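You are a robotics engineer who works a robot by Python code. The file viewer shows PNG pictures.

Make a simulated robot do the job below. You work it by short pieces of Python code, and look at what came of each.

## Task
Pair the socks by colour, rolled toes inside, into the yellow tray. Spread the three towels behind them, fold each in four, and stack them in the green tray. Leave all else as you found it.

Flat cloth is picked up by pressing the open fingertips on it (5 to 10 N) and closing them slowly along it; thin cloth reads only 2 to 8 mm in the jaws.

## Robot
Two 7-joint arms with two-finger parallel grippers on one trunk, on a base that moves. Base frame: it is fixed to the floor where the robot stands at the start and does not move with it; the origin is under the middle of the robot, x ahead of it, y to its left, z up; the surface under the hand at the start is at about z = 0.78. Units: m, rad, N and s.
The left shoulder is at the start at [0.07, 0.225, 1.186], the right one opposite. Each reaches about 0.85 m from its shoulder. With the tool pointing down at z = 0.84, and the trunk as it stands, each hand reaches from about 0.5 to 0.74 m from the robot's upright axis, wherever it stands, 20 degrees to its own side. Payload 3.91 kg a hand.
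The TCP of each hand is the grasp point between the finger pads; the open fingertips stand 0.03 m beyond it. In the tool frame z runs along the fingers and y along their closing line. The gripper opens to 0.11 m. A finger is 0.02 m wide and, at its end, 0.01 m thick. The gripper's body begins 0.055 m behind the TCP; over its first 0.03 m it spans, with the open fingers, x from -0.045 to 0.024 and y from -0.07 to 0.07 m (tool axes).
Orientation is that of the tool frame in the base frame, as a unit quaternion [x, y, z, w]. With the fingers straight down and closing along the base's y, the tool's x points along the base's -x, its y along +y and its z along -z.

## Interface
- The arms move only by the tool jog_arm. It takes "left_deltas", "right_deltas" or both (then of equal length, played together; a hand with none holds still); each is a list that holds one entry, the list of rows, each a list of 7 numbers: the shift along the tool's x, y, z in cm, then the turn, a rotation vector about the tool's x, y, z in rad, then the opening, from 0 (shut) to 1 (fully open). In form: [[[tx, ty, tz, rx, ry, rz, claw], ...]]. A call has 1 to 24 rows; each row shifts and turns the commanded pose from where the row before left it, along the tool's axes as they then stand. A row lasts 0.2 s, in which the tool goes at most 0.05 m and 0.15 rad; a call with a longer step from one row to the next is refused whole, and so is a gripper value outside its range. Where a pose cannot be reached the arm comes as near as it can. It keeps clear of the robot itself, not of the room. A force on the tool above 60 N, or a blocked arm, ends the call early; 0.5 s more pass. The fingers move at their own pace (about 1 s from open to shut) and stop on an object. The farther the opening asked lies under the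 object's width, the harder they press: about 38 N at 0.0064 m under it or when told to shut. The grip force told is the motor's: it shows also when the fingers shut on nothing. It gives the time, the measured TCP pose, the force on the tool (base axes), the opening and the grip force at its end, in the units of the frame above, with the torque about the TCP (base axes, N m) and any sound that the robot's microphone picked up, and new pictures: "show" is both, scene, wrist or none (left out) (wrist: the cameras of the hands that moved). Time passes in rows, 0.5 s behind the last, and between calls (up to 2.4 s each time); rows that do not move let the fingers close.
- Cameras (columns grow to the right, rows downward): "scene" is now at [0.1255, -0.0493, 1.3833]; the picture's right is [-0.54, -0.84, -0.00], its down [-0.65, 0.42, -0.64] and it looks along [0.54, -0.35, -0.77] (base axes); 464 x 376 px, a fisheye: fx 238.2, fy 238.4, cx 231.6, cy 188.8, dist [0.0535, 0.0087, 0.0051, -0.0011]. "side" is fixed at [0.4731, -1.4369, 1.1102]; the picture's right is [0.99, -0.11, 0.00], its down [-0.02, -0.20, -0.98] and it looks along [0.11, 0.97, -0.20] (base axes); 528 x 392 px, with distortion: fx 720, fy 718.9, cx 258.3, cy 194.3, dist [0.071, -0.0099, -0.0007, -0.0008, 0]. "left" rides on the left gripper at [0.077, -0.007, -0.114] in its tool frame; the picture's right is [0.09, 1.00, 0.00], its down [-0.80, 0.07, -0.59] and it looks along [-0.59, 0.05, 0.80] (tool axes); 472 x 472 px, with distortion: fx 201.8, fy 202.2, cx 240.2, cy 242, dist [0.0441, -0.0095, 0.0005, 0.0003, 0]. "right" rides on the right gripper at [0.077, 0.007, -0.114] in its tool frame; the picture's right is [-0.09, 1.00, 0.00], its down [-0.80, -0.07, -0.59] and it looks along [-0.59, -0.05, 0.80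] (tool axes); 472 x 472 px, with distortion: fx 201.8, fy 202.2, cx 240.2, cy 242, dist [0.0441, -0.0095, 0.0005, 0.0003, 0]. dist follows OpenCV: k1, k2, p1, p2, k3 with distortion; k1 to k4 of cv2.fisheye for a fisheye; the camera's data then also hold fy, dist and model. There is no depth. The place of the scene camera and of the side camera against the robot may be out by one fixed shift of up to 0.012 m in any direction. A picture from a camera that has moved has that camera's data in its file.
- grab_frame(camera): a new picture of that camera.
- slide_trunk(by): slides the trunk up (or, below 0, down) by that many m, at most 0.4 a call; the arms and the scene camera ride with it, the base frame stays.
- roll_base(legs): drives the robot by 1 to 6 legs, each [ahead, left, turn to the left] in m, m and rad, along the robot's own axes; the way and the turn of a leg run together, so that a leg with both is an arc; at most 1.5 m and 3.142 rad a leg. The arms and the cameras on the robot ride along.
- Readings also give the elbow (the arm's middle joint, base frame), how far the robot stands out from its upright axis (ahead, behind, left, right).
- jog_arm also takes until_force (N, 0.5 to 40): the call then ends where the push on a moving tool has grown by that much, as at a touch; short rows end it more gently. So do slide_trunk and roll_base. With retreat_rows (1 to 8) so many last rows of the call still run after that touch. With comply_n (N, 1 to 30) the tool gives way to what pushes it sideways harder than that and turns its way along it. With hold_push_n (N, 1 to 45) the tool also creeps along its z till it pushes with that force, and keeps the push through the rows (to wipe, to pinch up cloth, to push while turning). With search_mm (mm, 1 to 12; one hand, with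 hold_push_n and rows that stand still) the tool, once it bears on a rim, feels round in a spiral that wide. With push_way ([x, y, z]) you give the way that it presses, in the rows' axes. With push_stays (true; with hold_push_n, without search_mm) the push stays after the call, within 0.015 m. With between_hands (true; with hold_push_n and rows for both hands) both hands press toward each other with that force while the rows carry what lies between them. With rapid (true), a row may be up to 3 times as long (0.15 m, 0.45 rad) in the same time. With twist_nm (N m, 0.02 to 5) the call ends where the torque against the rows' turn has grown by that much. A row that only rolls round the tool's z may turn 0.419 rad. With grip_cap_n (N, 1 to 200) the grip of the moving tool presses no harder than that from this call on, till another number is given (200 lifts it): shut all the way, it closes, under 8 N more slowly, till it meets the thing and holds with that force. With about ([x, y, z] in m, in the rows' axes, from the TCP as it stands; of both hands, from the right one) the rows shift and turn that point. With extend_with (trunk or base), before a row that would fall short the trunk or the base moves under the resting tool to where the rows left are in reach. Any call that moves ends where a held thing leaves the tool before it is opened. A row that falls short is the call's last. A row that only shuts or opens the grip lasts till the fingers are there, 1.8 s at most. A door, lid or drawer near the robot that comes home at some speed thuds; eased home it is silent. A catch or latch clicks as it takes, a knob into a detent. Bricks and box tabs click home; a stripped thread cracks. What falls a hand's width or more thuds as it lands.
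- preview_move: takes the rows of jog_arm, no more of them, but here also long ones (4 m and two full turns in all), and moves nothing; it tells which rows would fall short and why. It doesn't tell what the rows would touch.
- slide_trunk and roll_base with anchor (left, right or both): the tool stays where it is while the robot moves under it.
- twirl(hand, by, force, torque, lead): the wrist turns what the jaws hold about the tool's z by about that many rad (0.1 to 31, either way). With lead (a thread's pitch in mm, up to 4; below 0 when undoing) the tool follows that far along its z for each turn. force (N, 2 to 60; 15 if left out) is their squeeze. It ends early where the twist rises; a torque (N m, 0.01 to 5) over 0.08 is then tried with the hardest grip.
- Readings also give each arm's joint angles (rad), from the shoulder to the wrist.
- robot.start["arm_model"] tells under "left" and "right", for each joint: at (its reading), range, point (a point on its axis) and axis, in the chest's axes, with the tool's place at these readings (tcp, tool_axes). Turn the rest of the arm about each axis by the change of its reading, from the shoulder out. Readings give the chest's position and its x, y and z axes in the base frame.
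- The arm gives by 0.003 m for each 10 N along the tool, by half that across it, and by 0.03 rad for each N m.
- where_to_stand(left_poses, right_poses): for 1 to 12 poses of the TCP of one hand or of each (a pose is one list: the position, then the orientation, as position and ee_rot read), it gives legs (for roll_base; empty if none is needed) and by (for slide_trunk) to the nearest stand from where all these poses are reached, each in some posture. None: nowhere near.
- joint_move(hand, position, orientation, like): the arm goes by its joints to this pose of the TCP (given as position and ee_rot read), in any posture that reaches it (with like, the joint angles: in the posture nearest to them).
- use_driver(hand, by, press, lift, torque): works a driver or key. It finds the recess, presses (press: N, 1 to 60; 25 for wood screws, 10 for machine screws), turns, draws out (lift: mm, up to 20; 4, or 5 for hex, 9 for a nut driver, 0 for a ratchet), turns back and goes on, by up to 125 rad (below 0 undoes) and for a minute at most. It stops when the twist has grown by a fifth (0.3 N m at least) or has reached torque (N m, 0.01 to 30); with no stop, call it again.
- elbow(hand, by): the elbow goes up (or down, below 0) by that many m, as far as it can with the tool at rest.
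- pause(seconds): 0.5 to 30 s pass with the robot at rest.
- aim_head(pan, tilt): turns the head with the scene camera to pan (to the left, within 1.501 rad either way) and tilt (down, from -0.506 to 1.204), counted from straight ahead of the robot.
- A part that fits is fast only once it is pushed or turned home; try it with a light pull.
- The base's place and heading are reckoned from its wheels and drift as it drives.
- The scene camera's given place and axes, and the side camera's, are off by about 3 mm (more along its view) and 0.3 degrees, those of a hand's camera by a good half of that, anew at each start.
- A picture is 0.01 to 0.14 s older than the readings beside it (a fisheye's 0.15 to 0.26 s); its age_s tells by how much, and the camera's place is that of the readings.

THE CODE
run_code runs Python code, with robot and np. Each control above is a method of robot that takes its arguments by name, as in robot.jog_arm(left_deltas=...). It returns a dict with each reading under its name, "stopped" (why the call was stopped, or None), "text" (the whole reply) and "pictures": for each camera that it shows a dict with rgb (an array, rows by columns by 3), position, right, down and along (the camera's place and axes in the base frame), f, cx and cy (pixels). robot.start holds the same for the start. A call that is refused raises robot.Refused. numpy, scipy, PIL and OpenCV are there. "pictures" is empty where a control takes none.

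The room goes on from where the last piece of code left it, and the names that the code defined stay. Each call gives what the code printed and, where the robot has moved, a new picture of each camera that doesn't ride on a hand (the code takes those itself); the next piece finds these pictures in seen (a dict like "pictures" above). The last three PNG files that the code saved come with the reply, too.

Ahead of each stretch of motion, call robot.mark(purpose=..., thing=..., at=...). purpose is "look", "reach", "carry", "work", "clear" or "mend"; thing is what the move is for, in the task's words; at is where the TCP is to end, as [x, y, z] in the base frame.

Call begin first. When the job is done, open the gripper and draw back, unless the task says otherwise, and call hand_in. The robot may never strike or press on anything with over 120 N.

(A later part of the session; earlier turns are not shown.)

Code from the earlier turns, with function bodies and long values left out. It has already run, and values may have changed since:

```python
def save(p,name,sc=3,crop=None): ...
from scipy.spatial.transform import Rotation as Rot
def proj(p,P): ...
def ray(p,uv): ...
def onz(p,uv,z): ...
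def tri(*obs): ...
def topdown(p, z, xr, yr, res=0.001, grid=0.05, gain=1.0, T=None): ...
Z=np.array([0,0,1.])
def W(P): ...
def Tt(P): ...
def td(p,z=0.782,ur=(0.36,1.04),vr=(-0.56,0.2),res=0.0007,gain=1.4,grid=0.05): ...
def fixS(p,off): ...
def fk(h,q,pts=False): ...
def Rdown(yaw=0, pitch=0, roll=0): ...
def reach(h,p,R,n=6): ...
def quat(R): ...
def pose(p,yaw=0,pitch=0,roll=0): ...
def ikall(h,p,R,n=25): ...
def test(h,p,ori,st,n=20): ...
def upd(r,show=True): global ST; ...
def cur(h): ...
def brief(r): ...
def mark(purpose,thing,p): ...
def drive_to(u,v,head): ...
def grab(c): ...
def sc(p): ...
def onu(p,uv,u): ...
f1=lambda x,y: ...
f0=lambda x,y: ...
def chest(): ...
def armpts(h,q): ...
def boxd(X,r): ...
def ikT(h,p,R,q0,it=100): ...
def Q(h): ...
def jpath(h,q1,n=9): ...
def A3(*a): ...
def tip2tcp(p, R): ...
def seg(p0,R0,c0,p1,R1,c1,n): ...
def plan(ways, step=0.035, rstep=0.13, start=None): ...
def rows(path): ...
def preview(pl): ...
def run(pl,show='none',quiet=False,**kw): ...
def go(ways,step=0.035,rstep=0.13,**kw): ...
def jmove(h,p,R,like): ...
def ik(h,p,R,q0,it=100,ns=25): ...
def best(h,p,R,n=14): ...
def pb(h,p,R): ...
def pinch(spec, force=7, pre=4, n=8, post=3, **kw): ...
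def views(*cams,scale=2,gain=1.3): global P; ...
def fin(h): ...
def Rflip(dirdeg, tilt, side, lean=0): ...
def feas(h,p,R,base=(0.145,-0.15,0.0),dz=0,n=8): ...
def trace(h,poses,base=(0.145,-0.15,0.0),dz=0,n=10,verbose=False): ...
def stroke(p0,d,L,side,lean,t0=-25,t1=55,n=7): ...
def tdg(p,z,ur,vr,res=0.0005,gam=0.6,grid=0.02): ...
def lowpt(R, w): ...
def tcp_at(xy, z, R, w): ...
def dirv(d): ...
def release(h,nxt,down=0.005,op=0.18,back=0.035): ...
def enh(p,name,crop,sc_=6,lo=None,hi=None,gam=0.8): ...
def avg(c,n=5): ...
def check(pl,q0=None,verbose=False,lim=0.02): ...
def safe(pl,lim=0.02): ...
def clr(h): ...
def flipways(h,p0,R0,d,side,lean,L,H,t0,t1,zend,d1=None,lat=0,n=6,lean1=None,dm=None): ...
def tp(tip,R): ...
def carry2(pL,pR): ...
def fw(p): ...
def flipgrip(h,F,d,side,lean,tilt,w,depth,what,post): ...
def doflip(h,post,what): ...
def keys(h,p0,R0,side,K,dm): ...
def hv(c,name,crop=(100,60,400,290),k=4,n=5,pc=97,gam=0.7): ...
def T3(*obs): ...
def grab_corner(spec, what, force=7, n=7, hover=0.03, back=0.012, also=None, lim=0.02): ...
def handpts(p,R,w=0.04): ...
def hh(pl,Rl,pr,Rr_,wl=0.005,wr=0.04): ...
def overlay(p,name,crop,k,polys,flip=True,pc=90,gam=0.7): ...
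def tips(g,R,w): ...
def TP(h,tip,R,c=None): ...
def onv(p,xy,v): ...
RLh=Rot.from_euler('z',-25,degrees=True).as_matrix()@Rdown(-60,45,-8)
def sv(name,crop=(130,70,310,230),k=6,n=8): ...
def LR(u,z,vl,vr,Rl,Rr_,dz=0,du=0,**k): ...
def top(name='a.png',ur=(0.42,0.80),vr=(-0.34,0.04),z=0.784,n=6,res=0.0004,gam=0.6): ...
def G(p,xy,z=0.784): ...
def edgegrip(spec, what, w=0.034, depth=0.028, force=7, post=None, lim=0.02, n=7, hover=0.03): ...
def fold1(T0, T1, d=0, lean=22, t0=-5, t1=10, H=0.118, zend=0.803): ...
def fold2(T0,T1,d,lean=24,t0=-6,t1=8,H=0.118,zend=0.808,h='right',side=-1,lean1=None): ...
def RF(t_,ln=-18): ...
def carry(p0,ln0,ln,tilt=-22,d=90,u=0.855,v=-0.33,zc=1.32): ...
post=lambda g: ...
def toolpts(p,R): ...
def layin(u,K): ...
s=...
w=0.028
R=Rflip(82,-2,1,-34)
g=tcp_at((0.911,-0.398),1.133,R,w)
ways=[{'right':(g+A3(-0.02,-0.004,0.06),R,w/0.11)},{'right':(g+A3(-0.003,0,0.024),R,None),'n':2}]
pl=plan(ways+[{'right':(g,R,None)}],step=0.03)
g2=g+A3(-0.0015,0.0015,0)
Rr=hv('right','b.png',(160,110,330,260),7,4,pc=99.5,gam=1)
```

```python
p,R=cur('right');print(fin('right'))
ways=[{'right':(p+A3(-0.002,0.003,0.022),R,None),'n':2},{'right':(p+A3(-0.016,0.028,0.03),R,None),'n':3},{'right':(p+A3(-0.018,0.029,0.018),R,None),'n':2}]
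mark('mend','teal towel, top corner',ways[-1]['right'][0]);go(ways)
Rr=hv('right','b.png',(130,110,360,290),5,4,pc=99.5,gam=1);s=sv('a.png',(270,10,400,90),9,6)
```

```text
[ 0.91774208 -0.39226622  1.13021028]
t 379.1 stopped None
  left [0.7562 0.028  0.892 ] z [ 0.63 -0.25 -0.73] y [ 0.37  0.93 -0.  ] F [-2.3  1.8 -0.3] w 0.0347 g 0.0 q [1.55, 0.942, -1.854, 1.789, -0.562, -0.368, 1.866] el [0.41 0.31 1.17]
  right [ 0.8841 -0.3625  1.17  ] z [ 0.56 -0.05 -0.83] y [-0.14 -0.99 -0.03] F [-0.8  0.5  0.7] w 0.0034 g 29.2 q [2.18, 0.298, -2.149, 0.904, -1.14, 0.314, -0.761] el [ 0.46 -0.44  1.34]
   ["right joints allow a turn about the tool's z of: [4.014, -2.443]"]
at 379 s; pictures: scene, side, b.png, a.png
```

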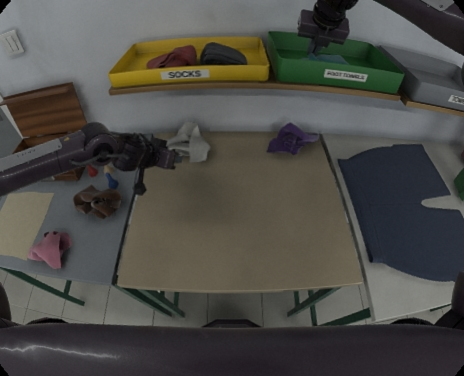

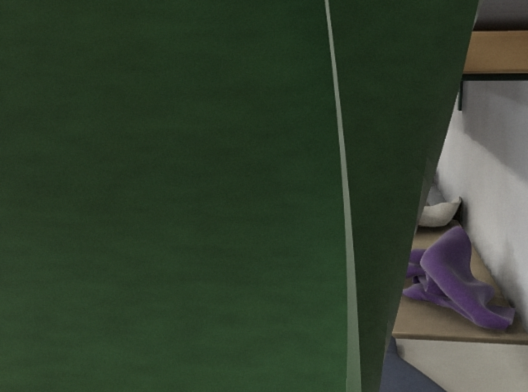

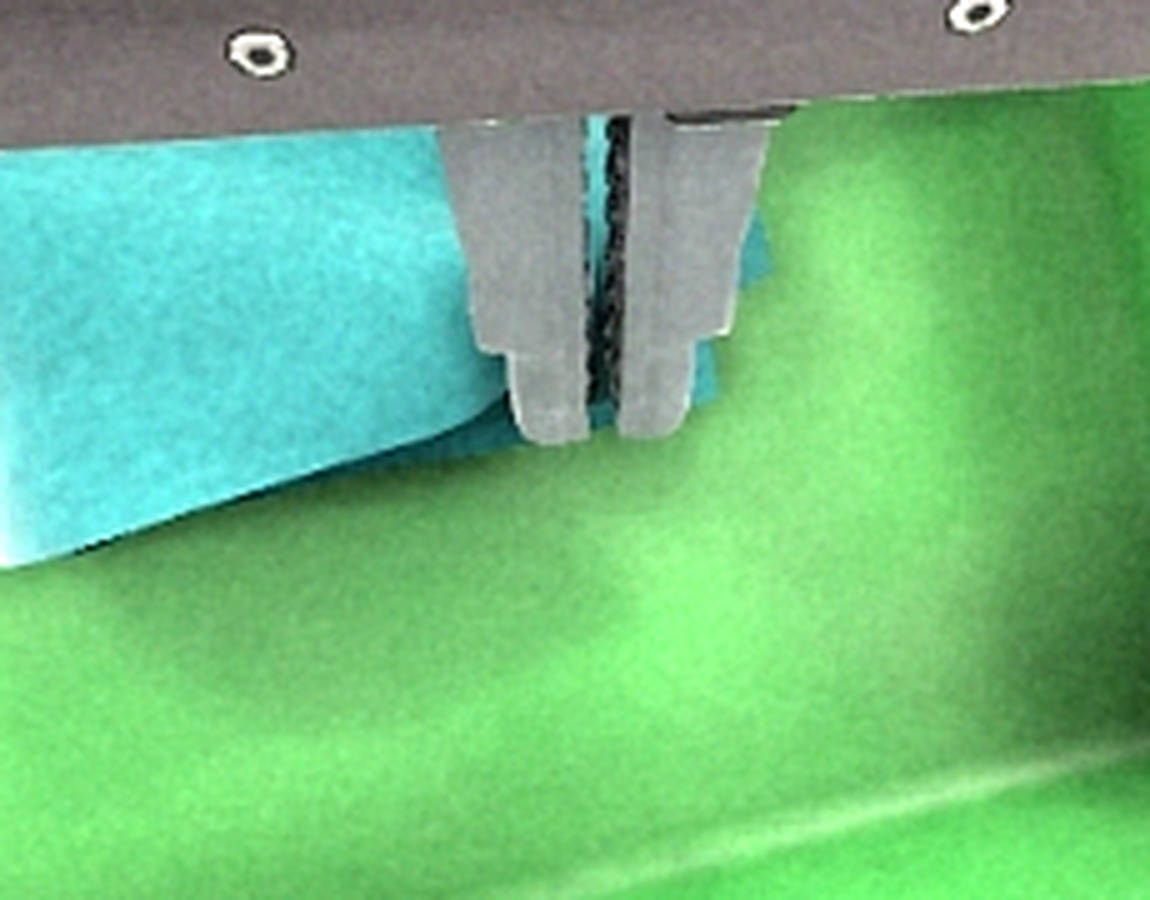

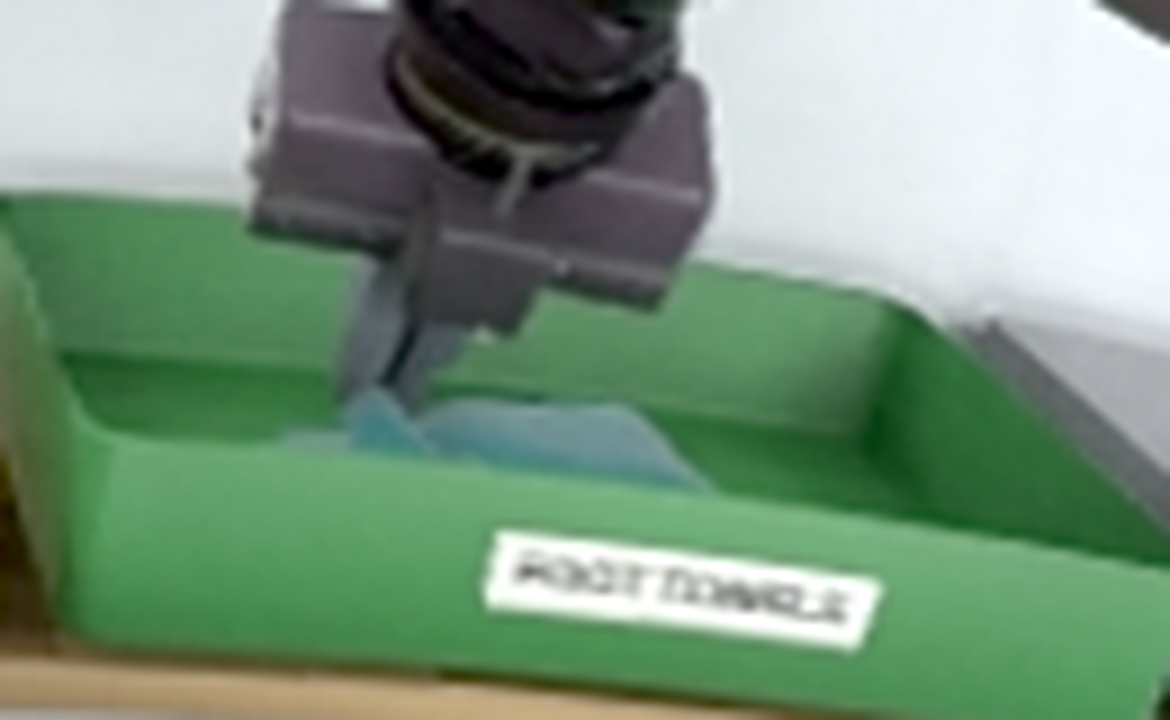

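```python
p,R=cur('right');w=0.03/0.11
ways=[{'right':(p+A3(0,0.008,0.0),R,w),'n':3},{'right':(p+A3(0,0.018,0.008),R,w),'n':2},{'right':(p+A3(-0.01,0.015,0.045),R,w),'n':2},{**TP('right',(0.84,-0.40,1.25),Rflip(85,-8,1,-33),0.6),'n':3}]
pl=plan(ways,step=0.025);mark('clear','teal towel, folded',ways[-1]['right'][0])
if safe(pl,lim=0.012):
    run(pl)
    Rr=hv('right','b.png',(140,110,350,270),6,8,pc=99.5,gam=1)
    tdg(Rr,1.14,(0.74,0.97),(-0.54,-0.28),0.00025,0.7).save('a.png')
```

```text
right 11 rows ikerr 0.0 margin (0.26, 5) qend [ 2.44  0.43 -2.23  1.   -1.2   0.56 -0.83] {'gfront': 0.04, 'gleft': 0.023}
preview: every row is in reach
t 381.9 stopped None
  left [0.7566 0.028  0.8917] z [ 0.63 -0.25 -0.73] y [ 0.37  0.93 -0.  ] F [-0.7  2.4 -0.9] w 0.0347 g 0.0 q [1.548, 0.941, -1.854, 1.785, -0.562, -0.367, 1.866] el [0.41 0.31 1.17]
  right [ 0.8233 -0.4031  1.2748] z [ 0.56  0.07 -0.83] y [-0.09 -0.99 -0.14] F [-0.8  1.8 -0.1] w 0.0654 g 0.1 q [2.395, 0.463, -2.084, 0.983, -1.297, 0.456, -0.89] el [ 0.41 -0.49  1.38]
   ["right joints allow a turn about the tool's z of: [4.014, -2.443]"]
at 382 s; pictures: scene, side, b.png, a.png
```

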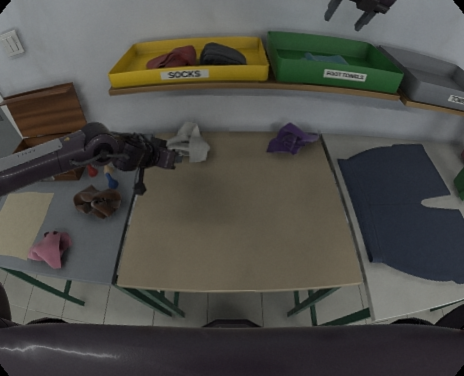

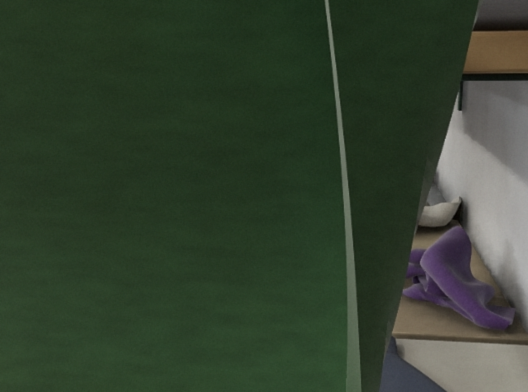

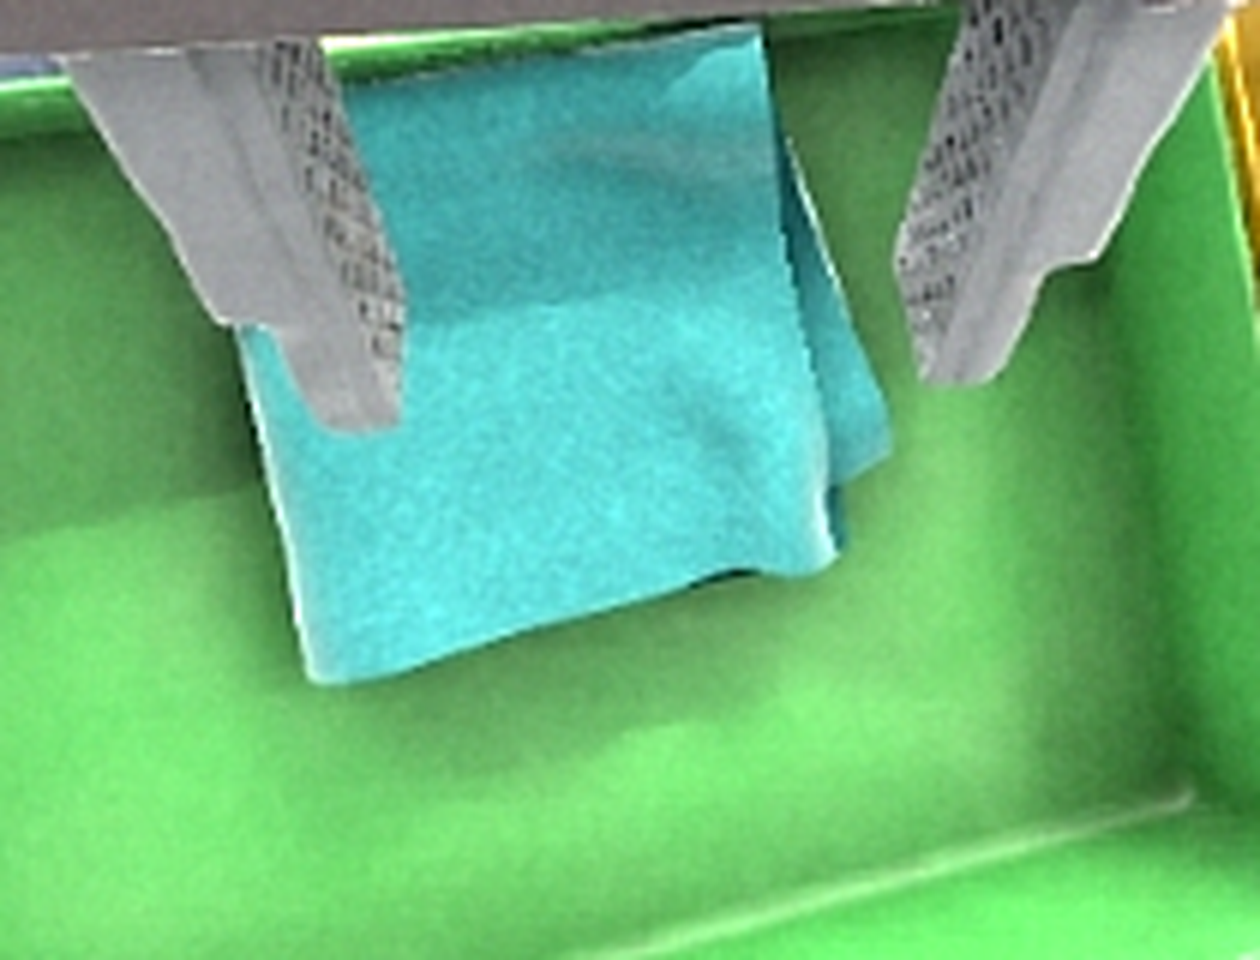

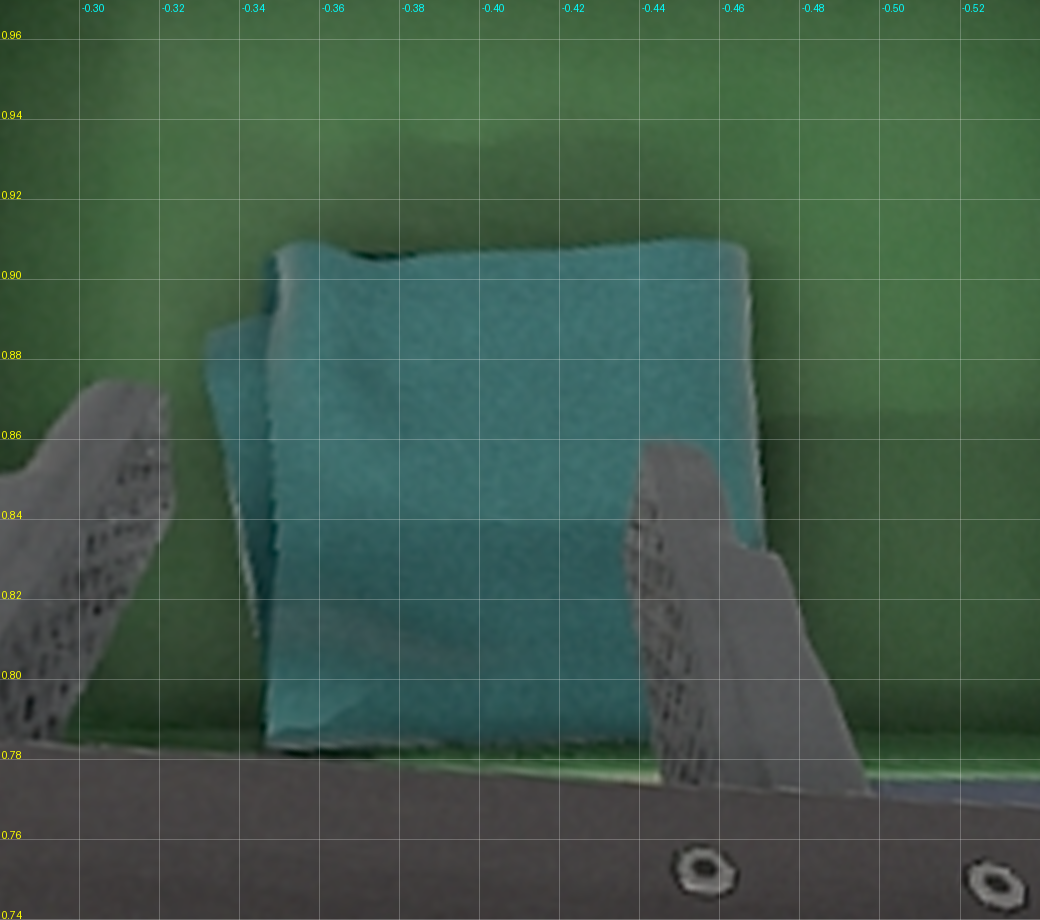

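```python
L=hv('left','b.png',(170,130,300,230),9,8,pc=99,gam=1)
s=sv('a.png',(145,110,225,175),14,8)
tdg(L,0.784,(0.80,0.92),(-0.11,0.02),0.00015,0.8,0.01).save('c.png')
```

```text
at 382 s; pictures: b.png, a.png, c.png
```

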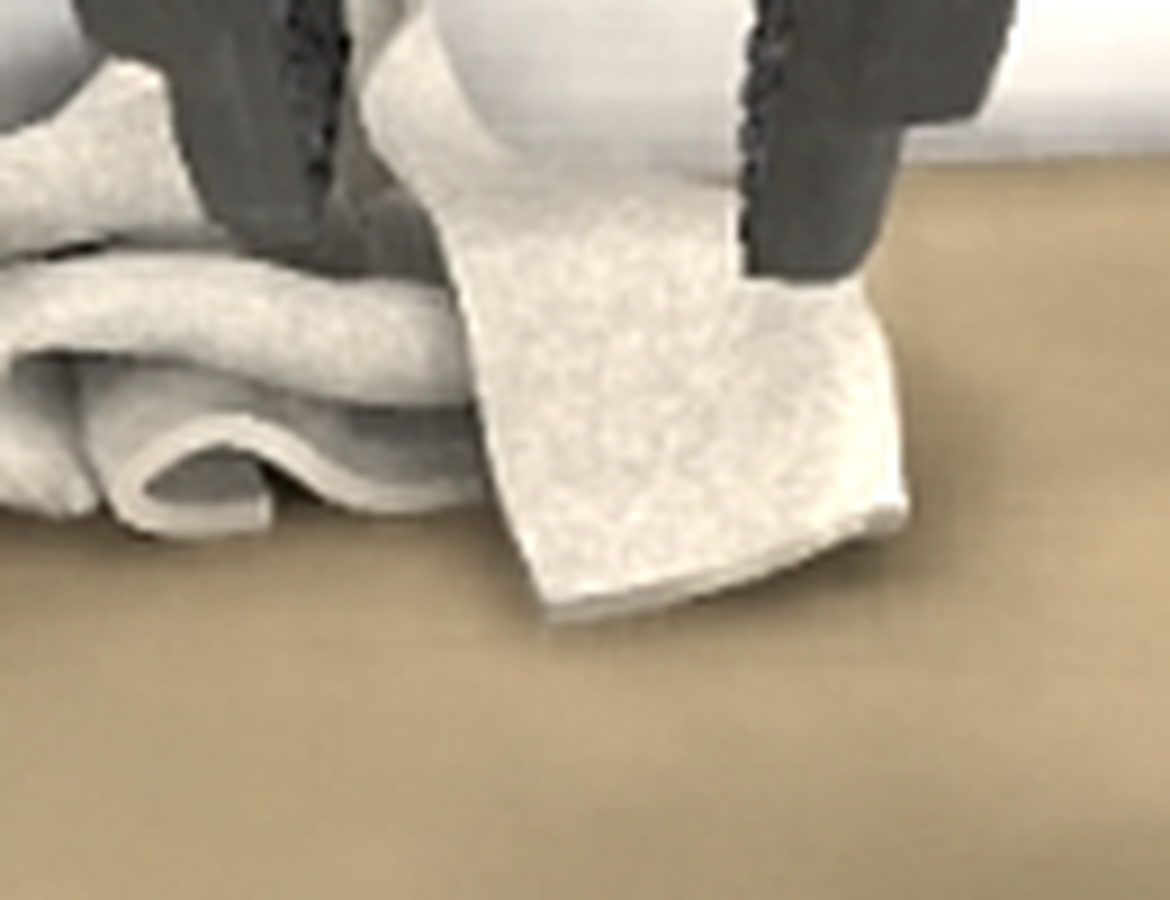

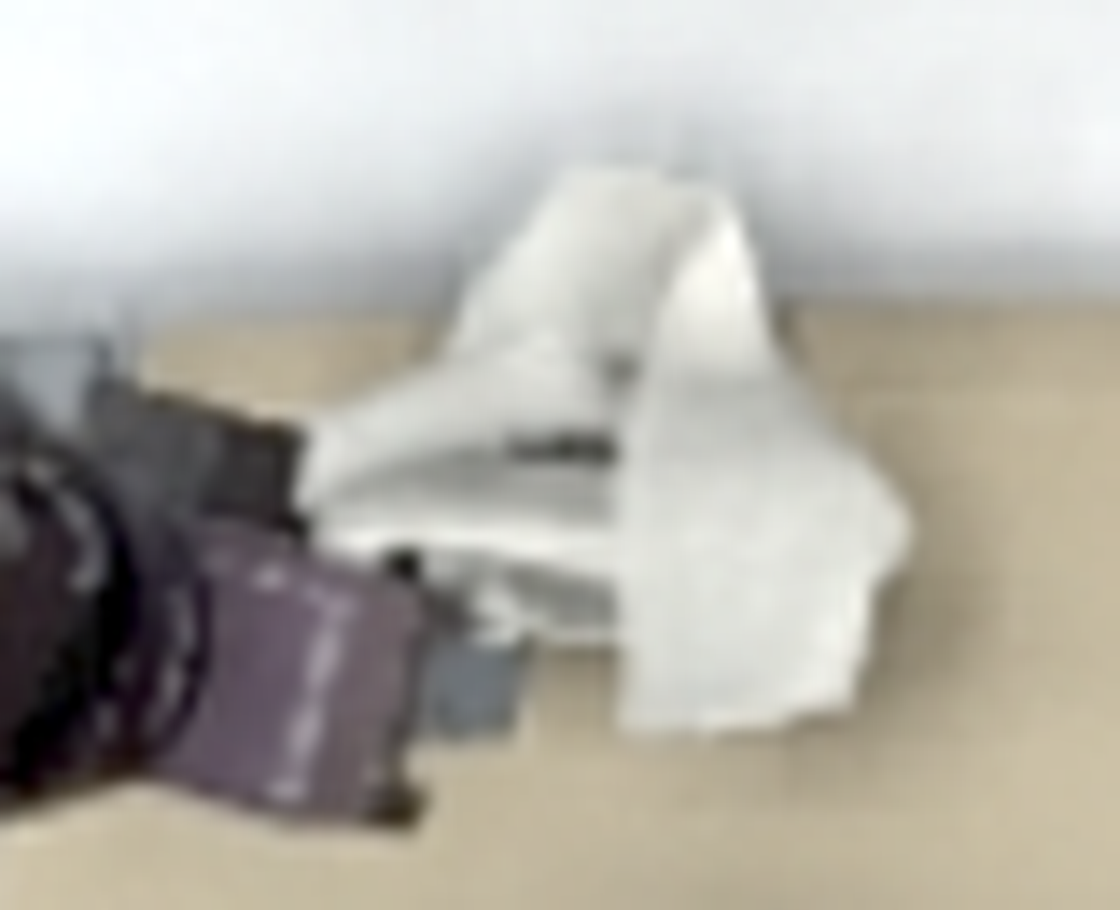

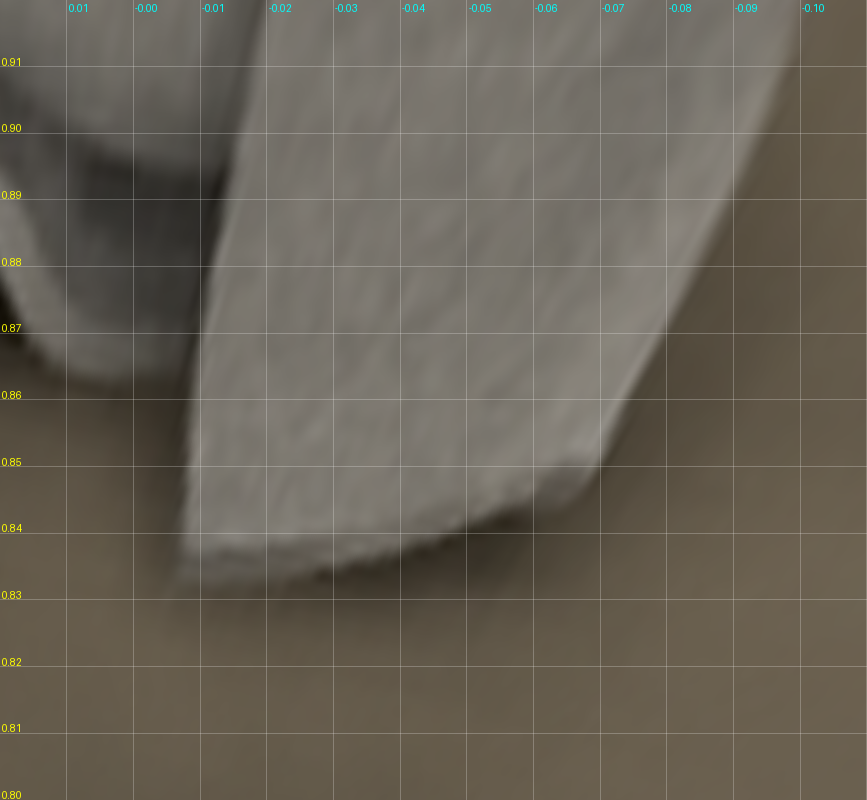

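```python
R=Rdown(-32,45);w=0.032;g=tcp_at((0.8495,-0.0215),0.783,R,w);f=dirv(-32)
ways=[{'left':(g+Z*0.035-f*0.025,R,w/0.11),**TP('right',(0.72,-0.39,1.25),Rflip(70,-12,1,-28),0.4),'n':4},
      {'left':(g+Z*0.013-f*0.004,None,None),**TP('right',(0.645,-0.38,1.22),Rflip(50,-18,1,-15),0.4),'n':3},
      {'left':(g+Z*0.003,None,None),**TP('right',(0.62,-0.37,1.16),Rflip(35,-20,1,0),0.4),'n':3}]
pl=plan(ways,step=0.035)
if safe(pl):
    mark('reach','white towel, corner',g);run(pl,quiet=True);mark('work','white towel, corner',g);pinch({'left':A3(0,0,0)},force=7,pre=3,n=7)
L=hv('left','b.png')
```

```text
left 10 rows ikerr 0.0001 margin (0.83, 4) qend [ 1.02  0.6  -1.27  1.21 -0.57 -0.24  1.24] {'table': 0.032}
right 10 rows ikerr 0.0001 margin (0.1, 1) qend [ 2.77  0.9  -2.24  1.91 -1.31  0.65  0.37] {}
preview: every row is in reach
t 389.3 stopped None
  left [ 0.838  -0.0155  0.8108] z [ 0.6  -0.37 -0.7 ] y [0.53 0.85 0.01] F [-1.4  1.7  6.7] w 0.0037 g 37.6 q [1.37, 0.609, -1.887, 1.25, -0.318, -0.096, 1.618] el [0.47 0.23 1.13]
  right [ 0.6108 -0.3769  1.1888] z [ 0.28  0.2  -0.94] y [-0.77 -0.54 -0.34] F [-0.6 -0.5 -1.4] w 0.0434 g 0.0 q [2.71, 0.915, -2.142, 1.901, -1.374, 0.625, 0.354] el [ 0.31 -0.6   1.36]
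   ["left joints allow a turn about the tool's z of: [5.061, -3.316]"]
at 389 s; pictures: scene, side, b.png
```

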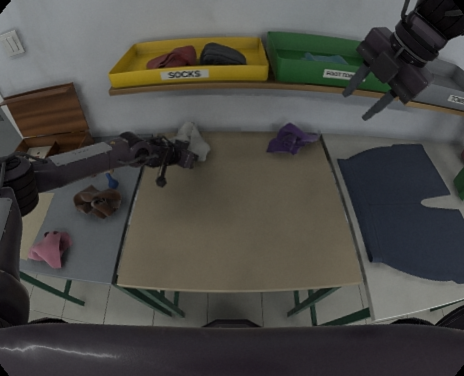

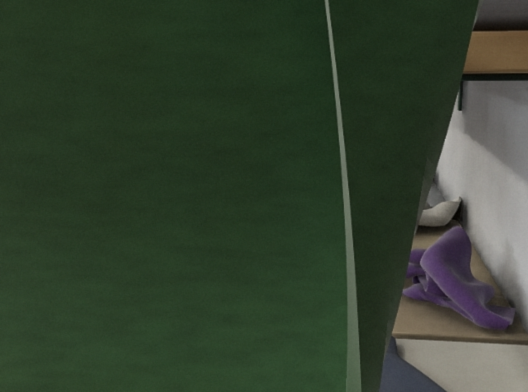

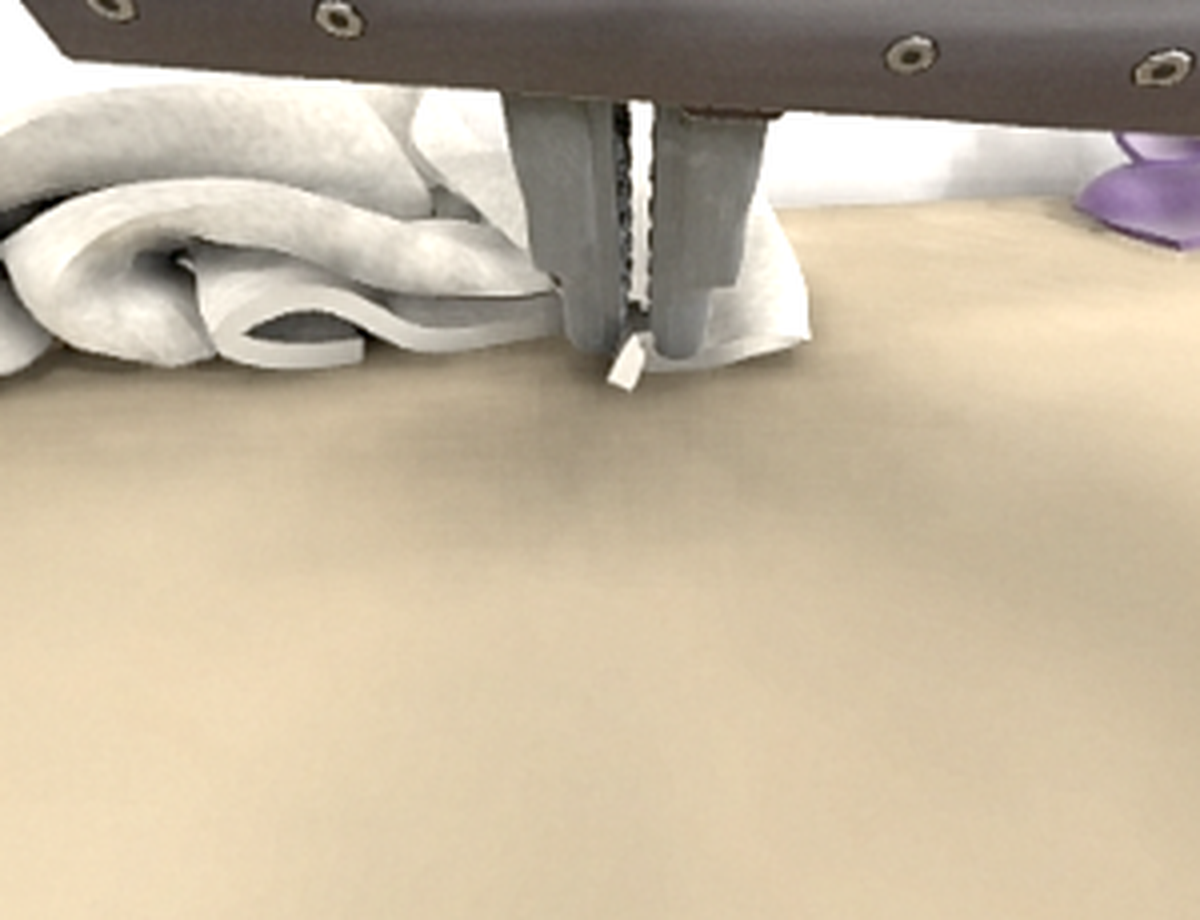

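```python
def RZ(a): return Rot.from_euler('z',a,degrees=True).as_matrix()
ways=[{**TP('left',(0.83,-0.03,0.81),Rdown(-34,45)),**TP('right',(0.61,-0.365,1.13),Rflip(28,-20,1,10)),'n':2},
      {**TP('left',(0.74,-0.05,0.87),Rdown(-42,45)),**TP('right',(0.60,-0.34,1.06),Rdown(100,35))},
      {**TP('left',(0.64,-0.05,0.99),Rdown(-62,45,-4)),**TP('right',(0.59,-0.31,1.0),Rdown(96,55))},
      {**TP('left',(0.575,-0.035,1.16),RZ(-10)@RLh),**TP('right',(0.575,-0.245,0.965),Rdown(95,68),0.04/0.11),'n':9}]
pl=plan(ways,step=0.03)
mark('work','white towel, spread',ways[-1]['left'][0])
if safe(pl):
    run(pl)
    s=sv('a.png',(130,80,300,240),6);Rr=hv('right','b.png',(160,90,330,280),6,8,pc=97)
```

```text
left 22 rows ikerr 0.0001 margin (0.39, 5) qend [ 2.31  0.96 -1.92  1.79 -1.07  1.1   1.09] {'table': 0.039}
right 22 rows ikerr 0.0 margin (0.16, 5) qend [ 1.15  1.24 -1.36  1.91 -0.67  0.78  0.82] {}
preview: every row is in reach
t 394.2 stopped None
  left [ 0.5824 -0.0136  1.178 ] z [-0.2  -0.68 -0.7 ] y [ 0.98 -0.18 -0.1 ] F [-0.9  1.7 -1.6] w 0.0034 g 38.0 q [2.162, 0.981, -1.709, 1.773, -1.248, 1.04, 1.009] el [0.37 0.32 1.28]
  right [ 0.5769 -0.2727  0.9762] z [-0.08  0.92 -0.37] y [-1.   -0.09  0.  ] F [-0.9  0.9  2.8] w 0.0406 g 0.0 q [1.752, 1.229, -2.091, 1.953, -0.335, 0.822, 0.988] el [ 0.33 -0.65  1.2 ]
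   ["left joints allow a turn about the tool's z of: [4.363, -2.094]", "right joints allow a turn about the tool's z of: [2.094, -4.014]"]
at 396 s; pictures: scene, side, a.png, b.png
```

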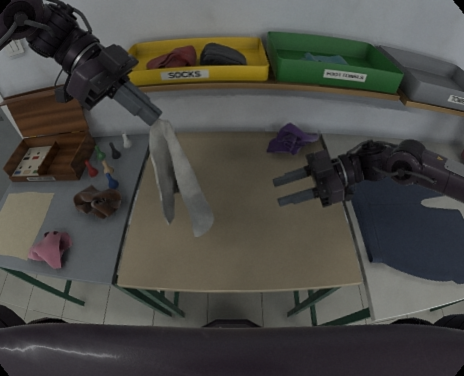

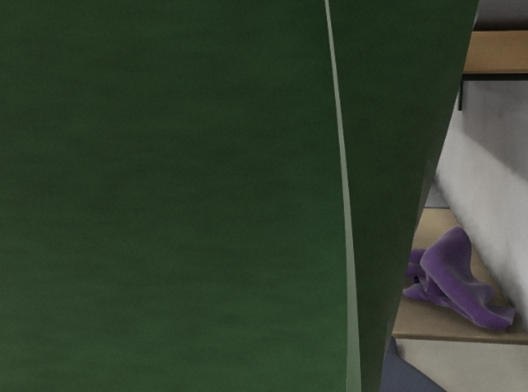

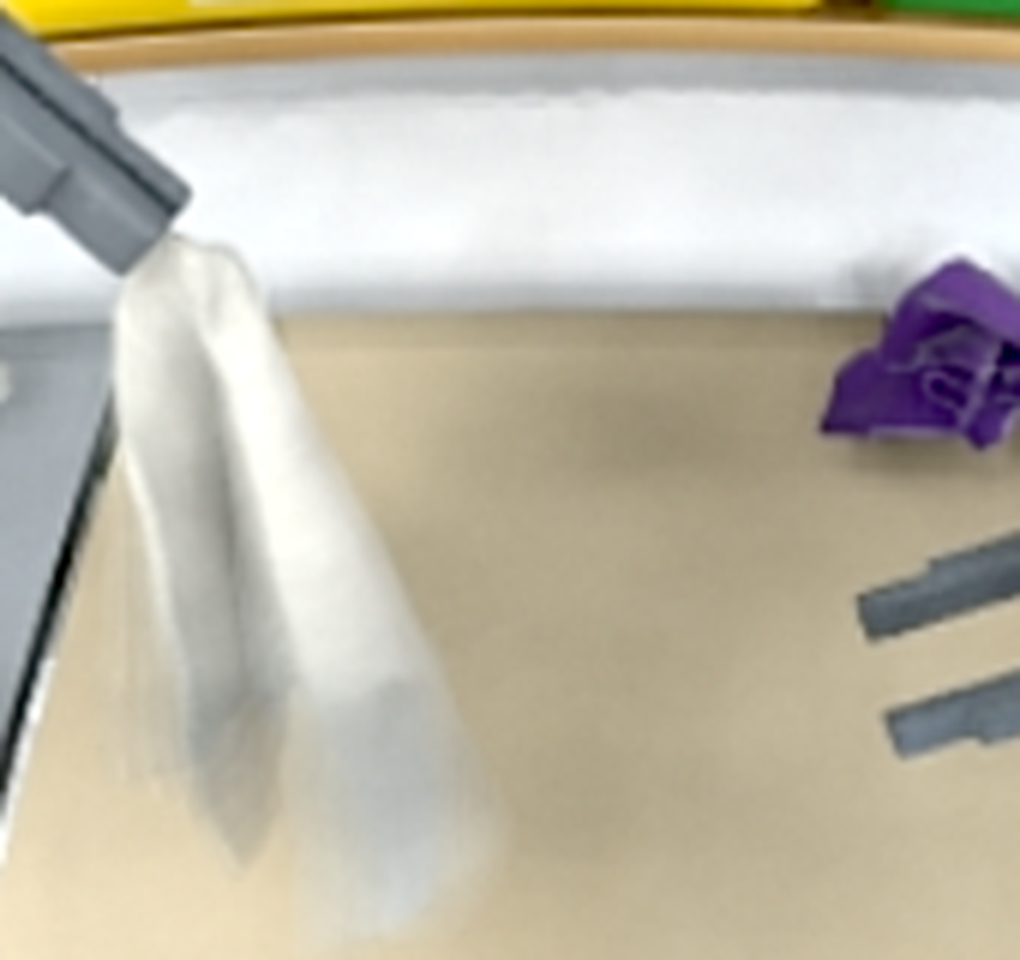

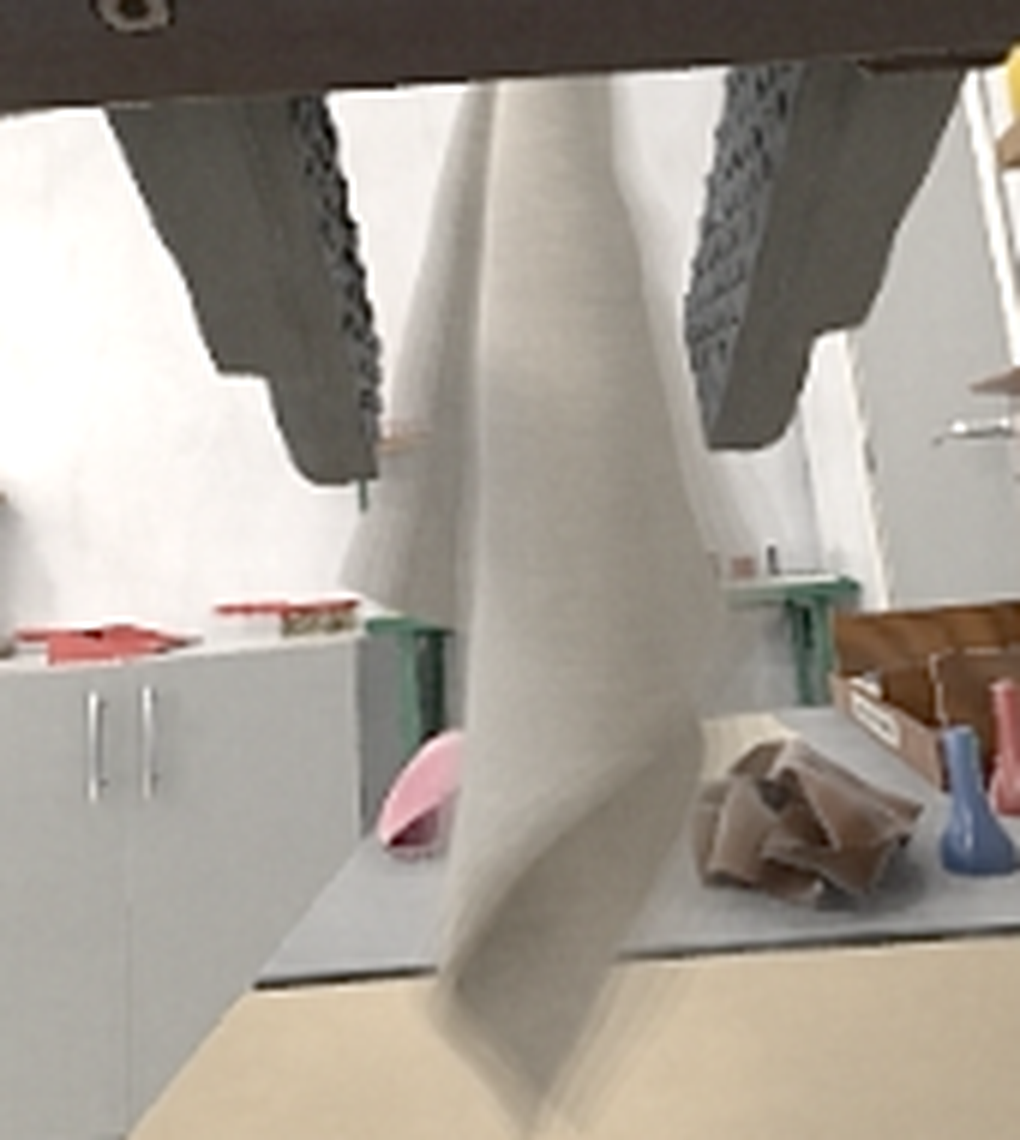

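```python
s=sv('a.png',(125,95,265,255),7,5);Rr=hv('right','b.png',(160,80,330,280),6,5,pc=97);L=hv('left','c.png',(100,0,400,290),3,3)
```

```text
at 399 s; pictures: a.png, b.png, c.png
```

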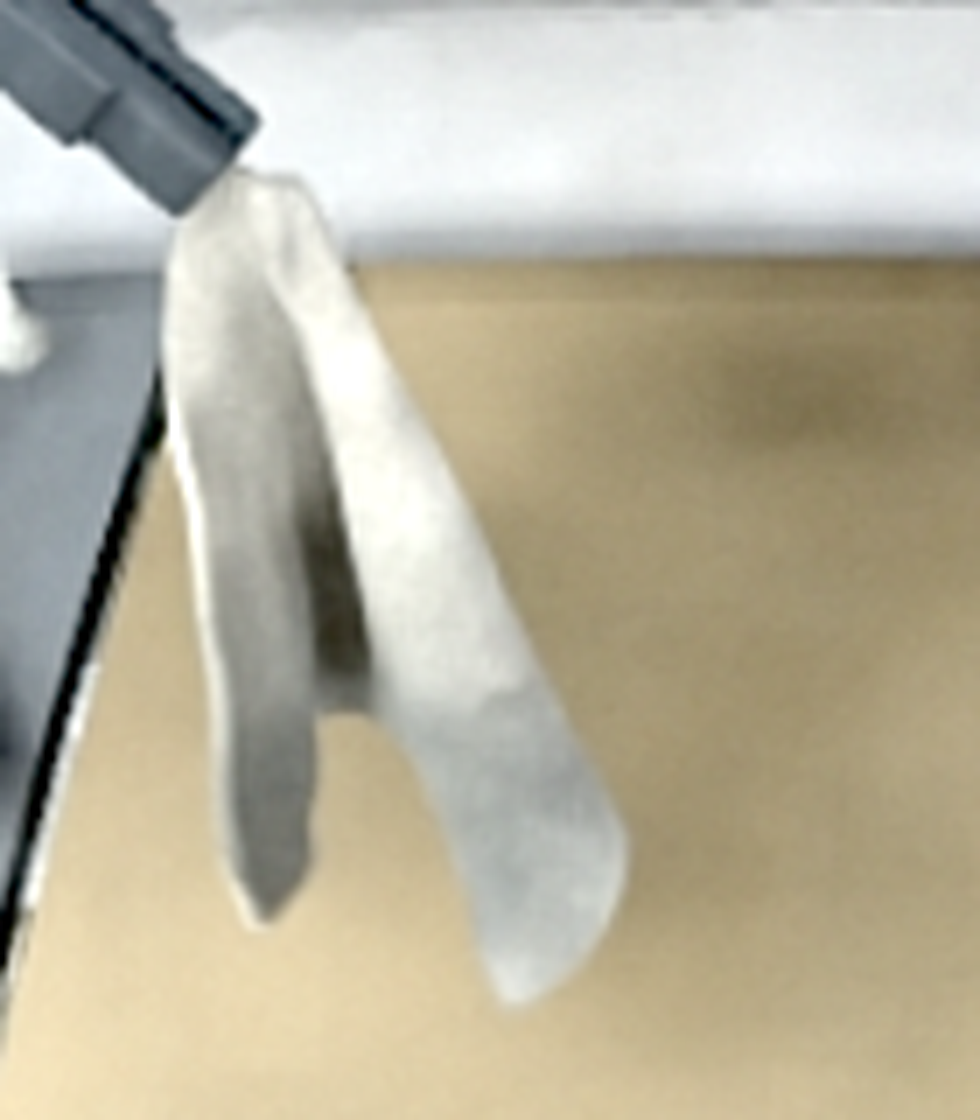

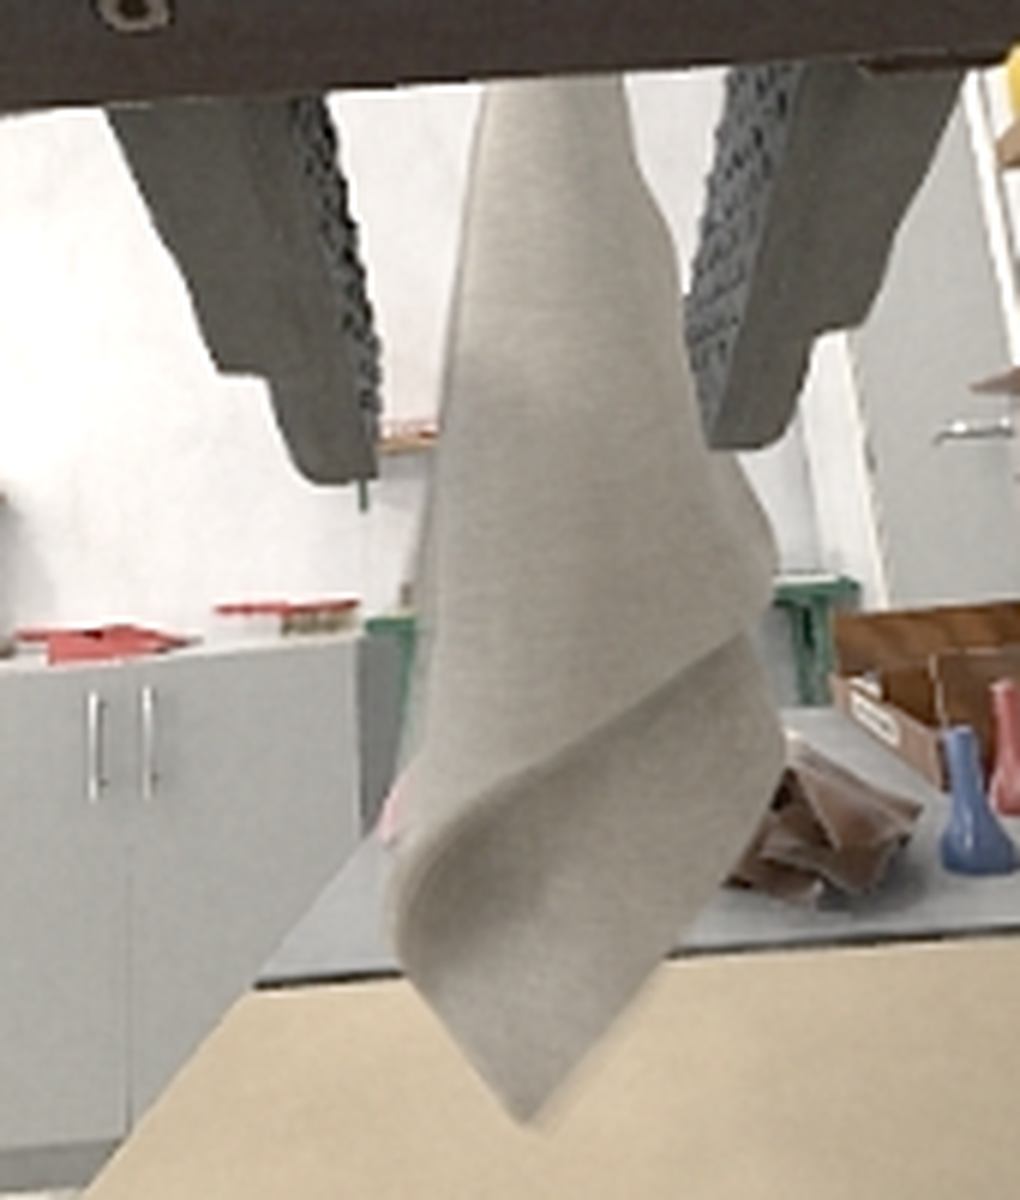

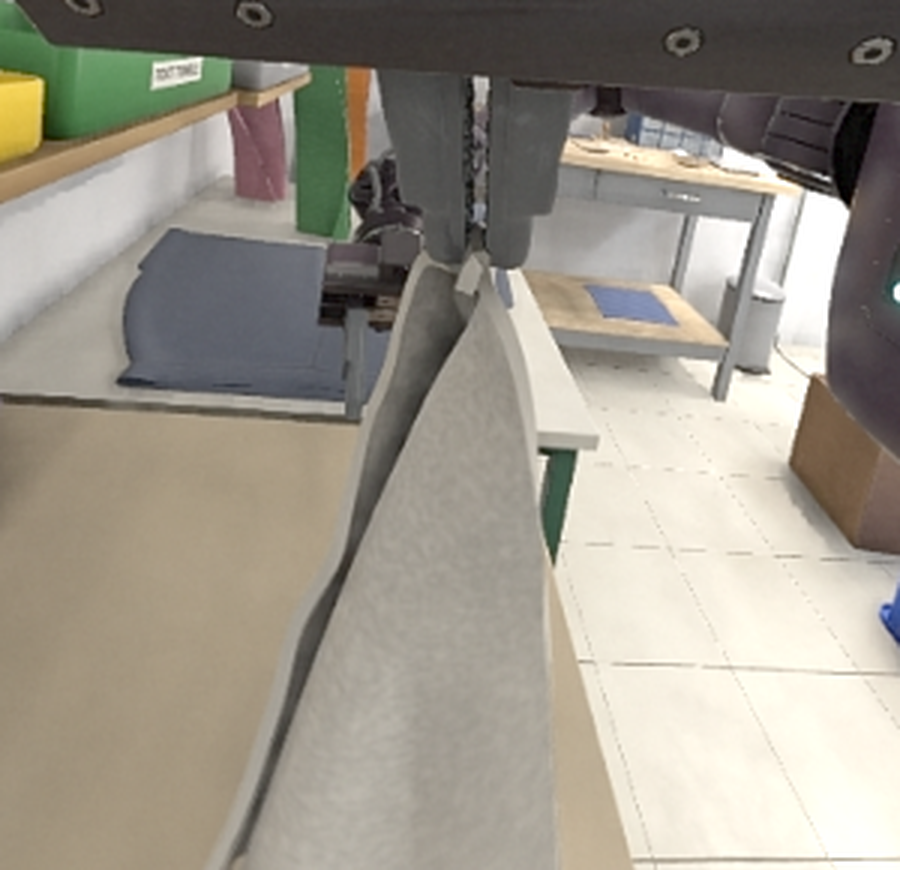

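```python
A=fin('left');print(A)
def ond(p,xy,A,d):
    D=Tt(ray(p,p['px'](*xy)))[0];o=Tt(p['position']);b=D@(o-A);c=(o-A)@(o-A)-d*d;q=b*b-c
    return [(o+D*(-b+s_*np.sqrt(q))).round(3) for s_ in(-1,1)] if q>0 else None
for d in (0.215,0.23,0.245): print(d,ond(s,(262,925),A,d))
print('D',T3((s,(345,712)),(Rr,(528,1125))),T3((s,(515,1005)),(Rr,(528,1125))),T3((s,(515,1005)),(Rr,(395,920))))
X=ond(s,(262,925),A,0.23)[1]
overlay(Rr,'a.png',(160,80,330,280),6,[([X],'red')])
```

```text
[ 0.57635341 -0.03408192  1.15695538]
0.215 [array([ 0.371, -0.09 ,  1.189]), array([ 0.492, -0.014,  0.96 ])]
0.23 [array([ 0.361, -0.097,  1.209]), array([ 0.502, -0.007,  0.941])]
0.245 [array([ 0.352, -0.103,  1.226]), array([ 0.512, -0.001,  0.923])]
D (array([ 0.5881, -0.0193,  0.8363]), array([0.0577, 0.0577])) (array([ 0.5446, -0.0644,  0.8094]), array([0.0046, 0.0046])) (array([ 0.5181, -0.073 ,  0.8594]), array([0.0019, 0.0019]))
at 399 s; pictures: a.png
```

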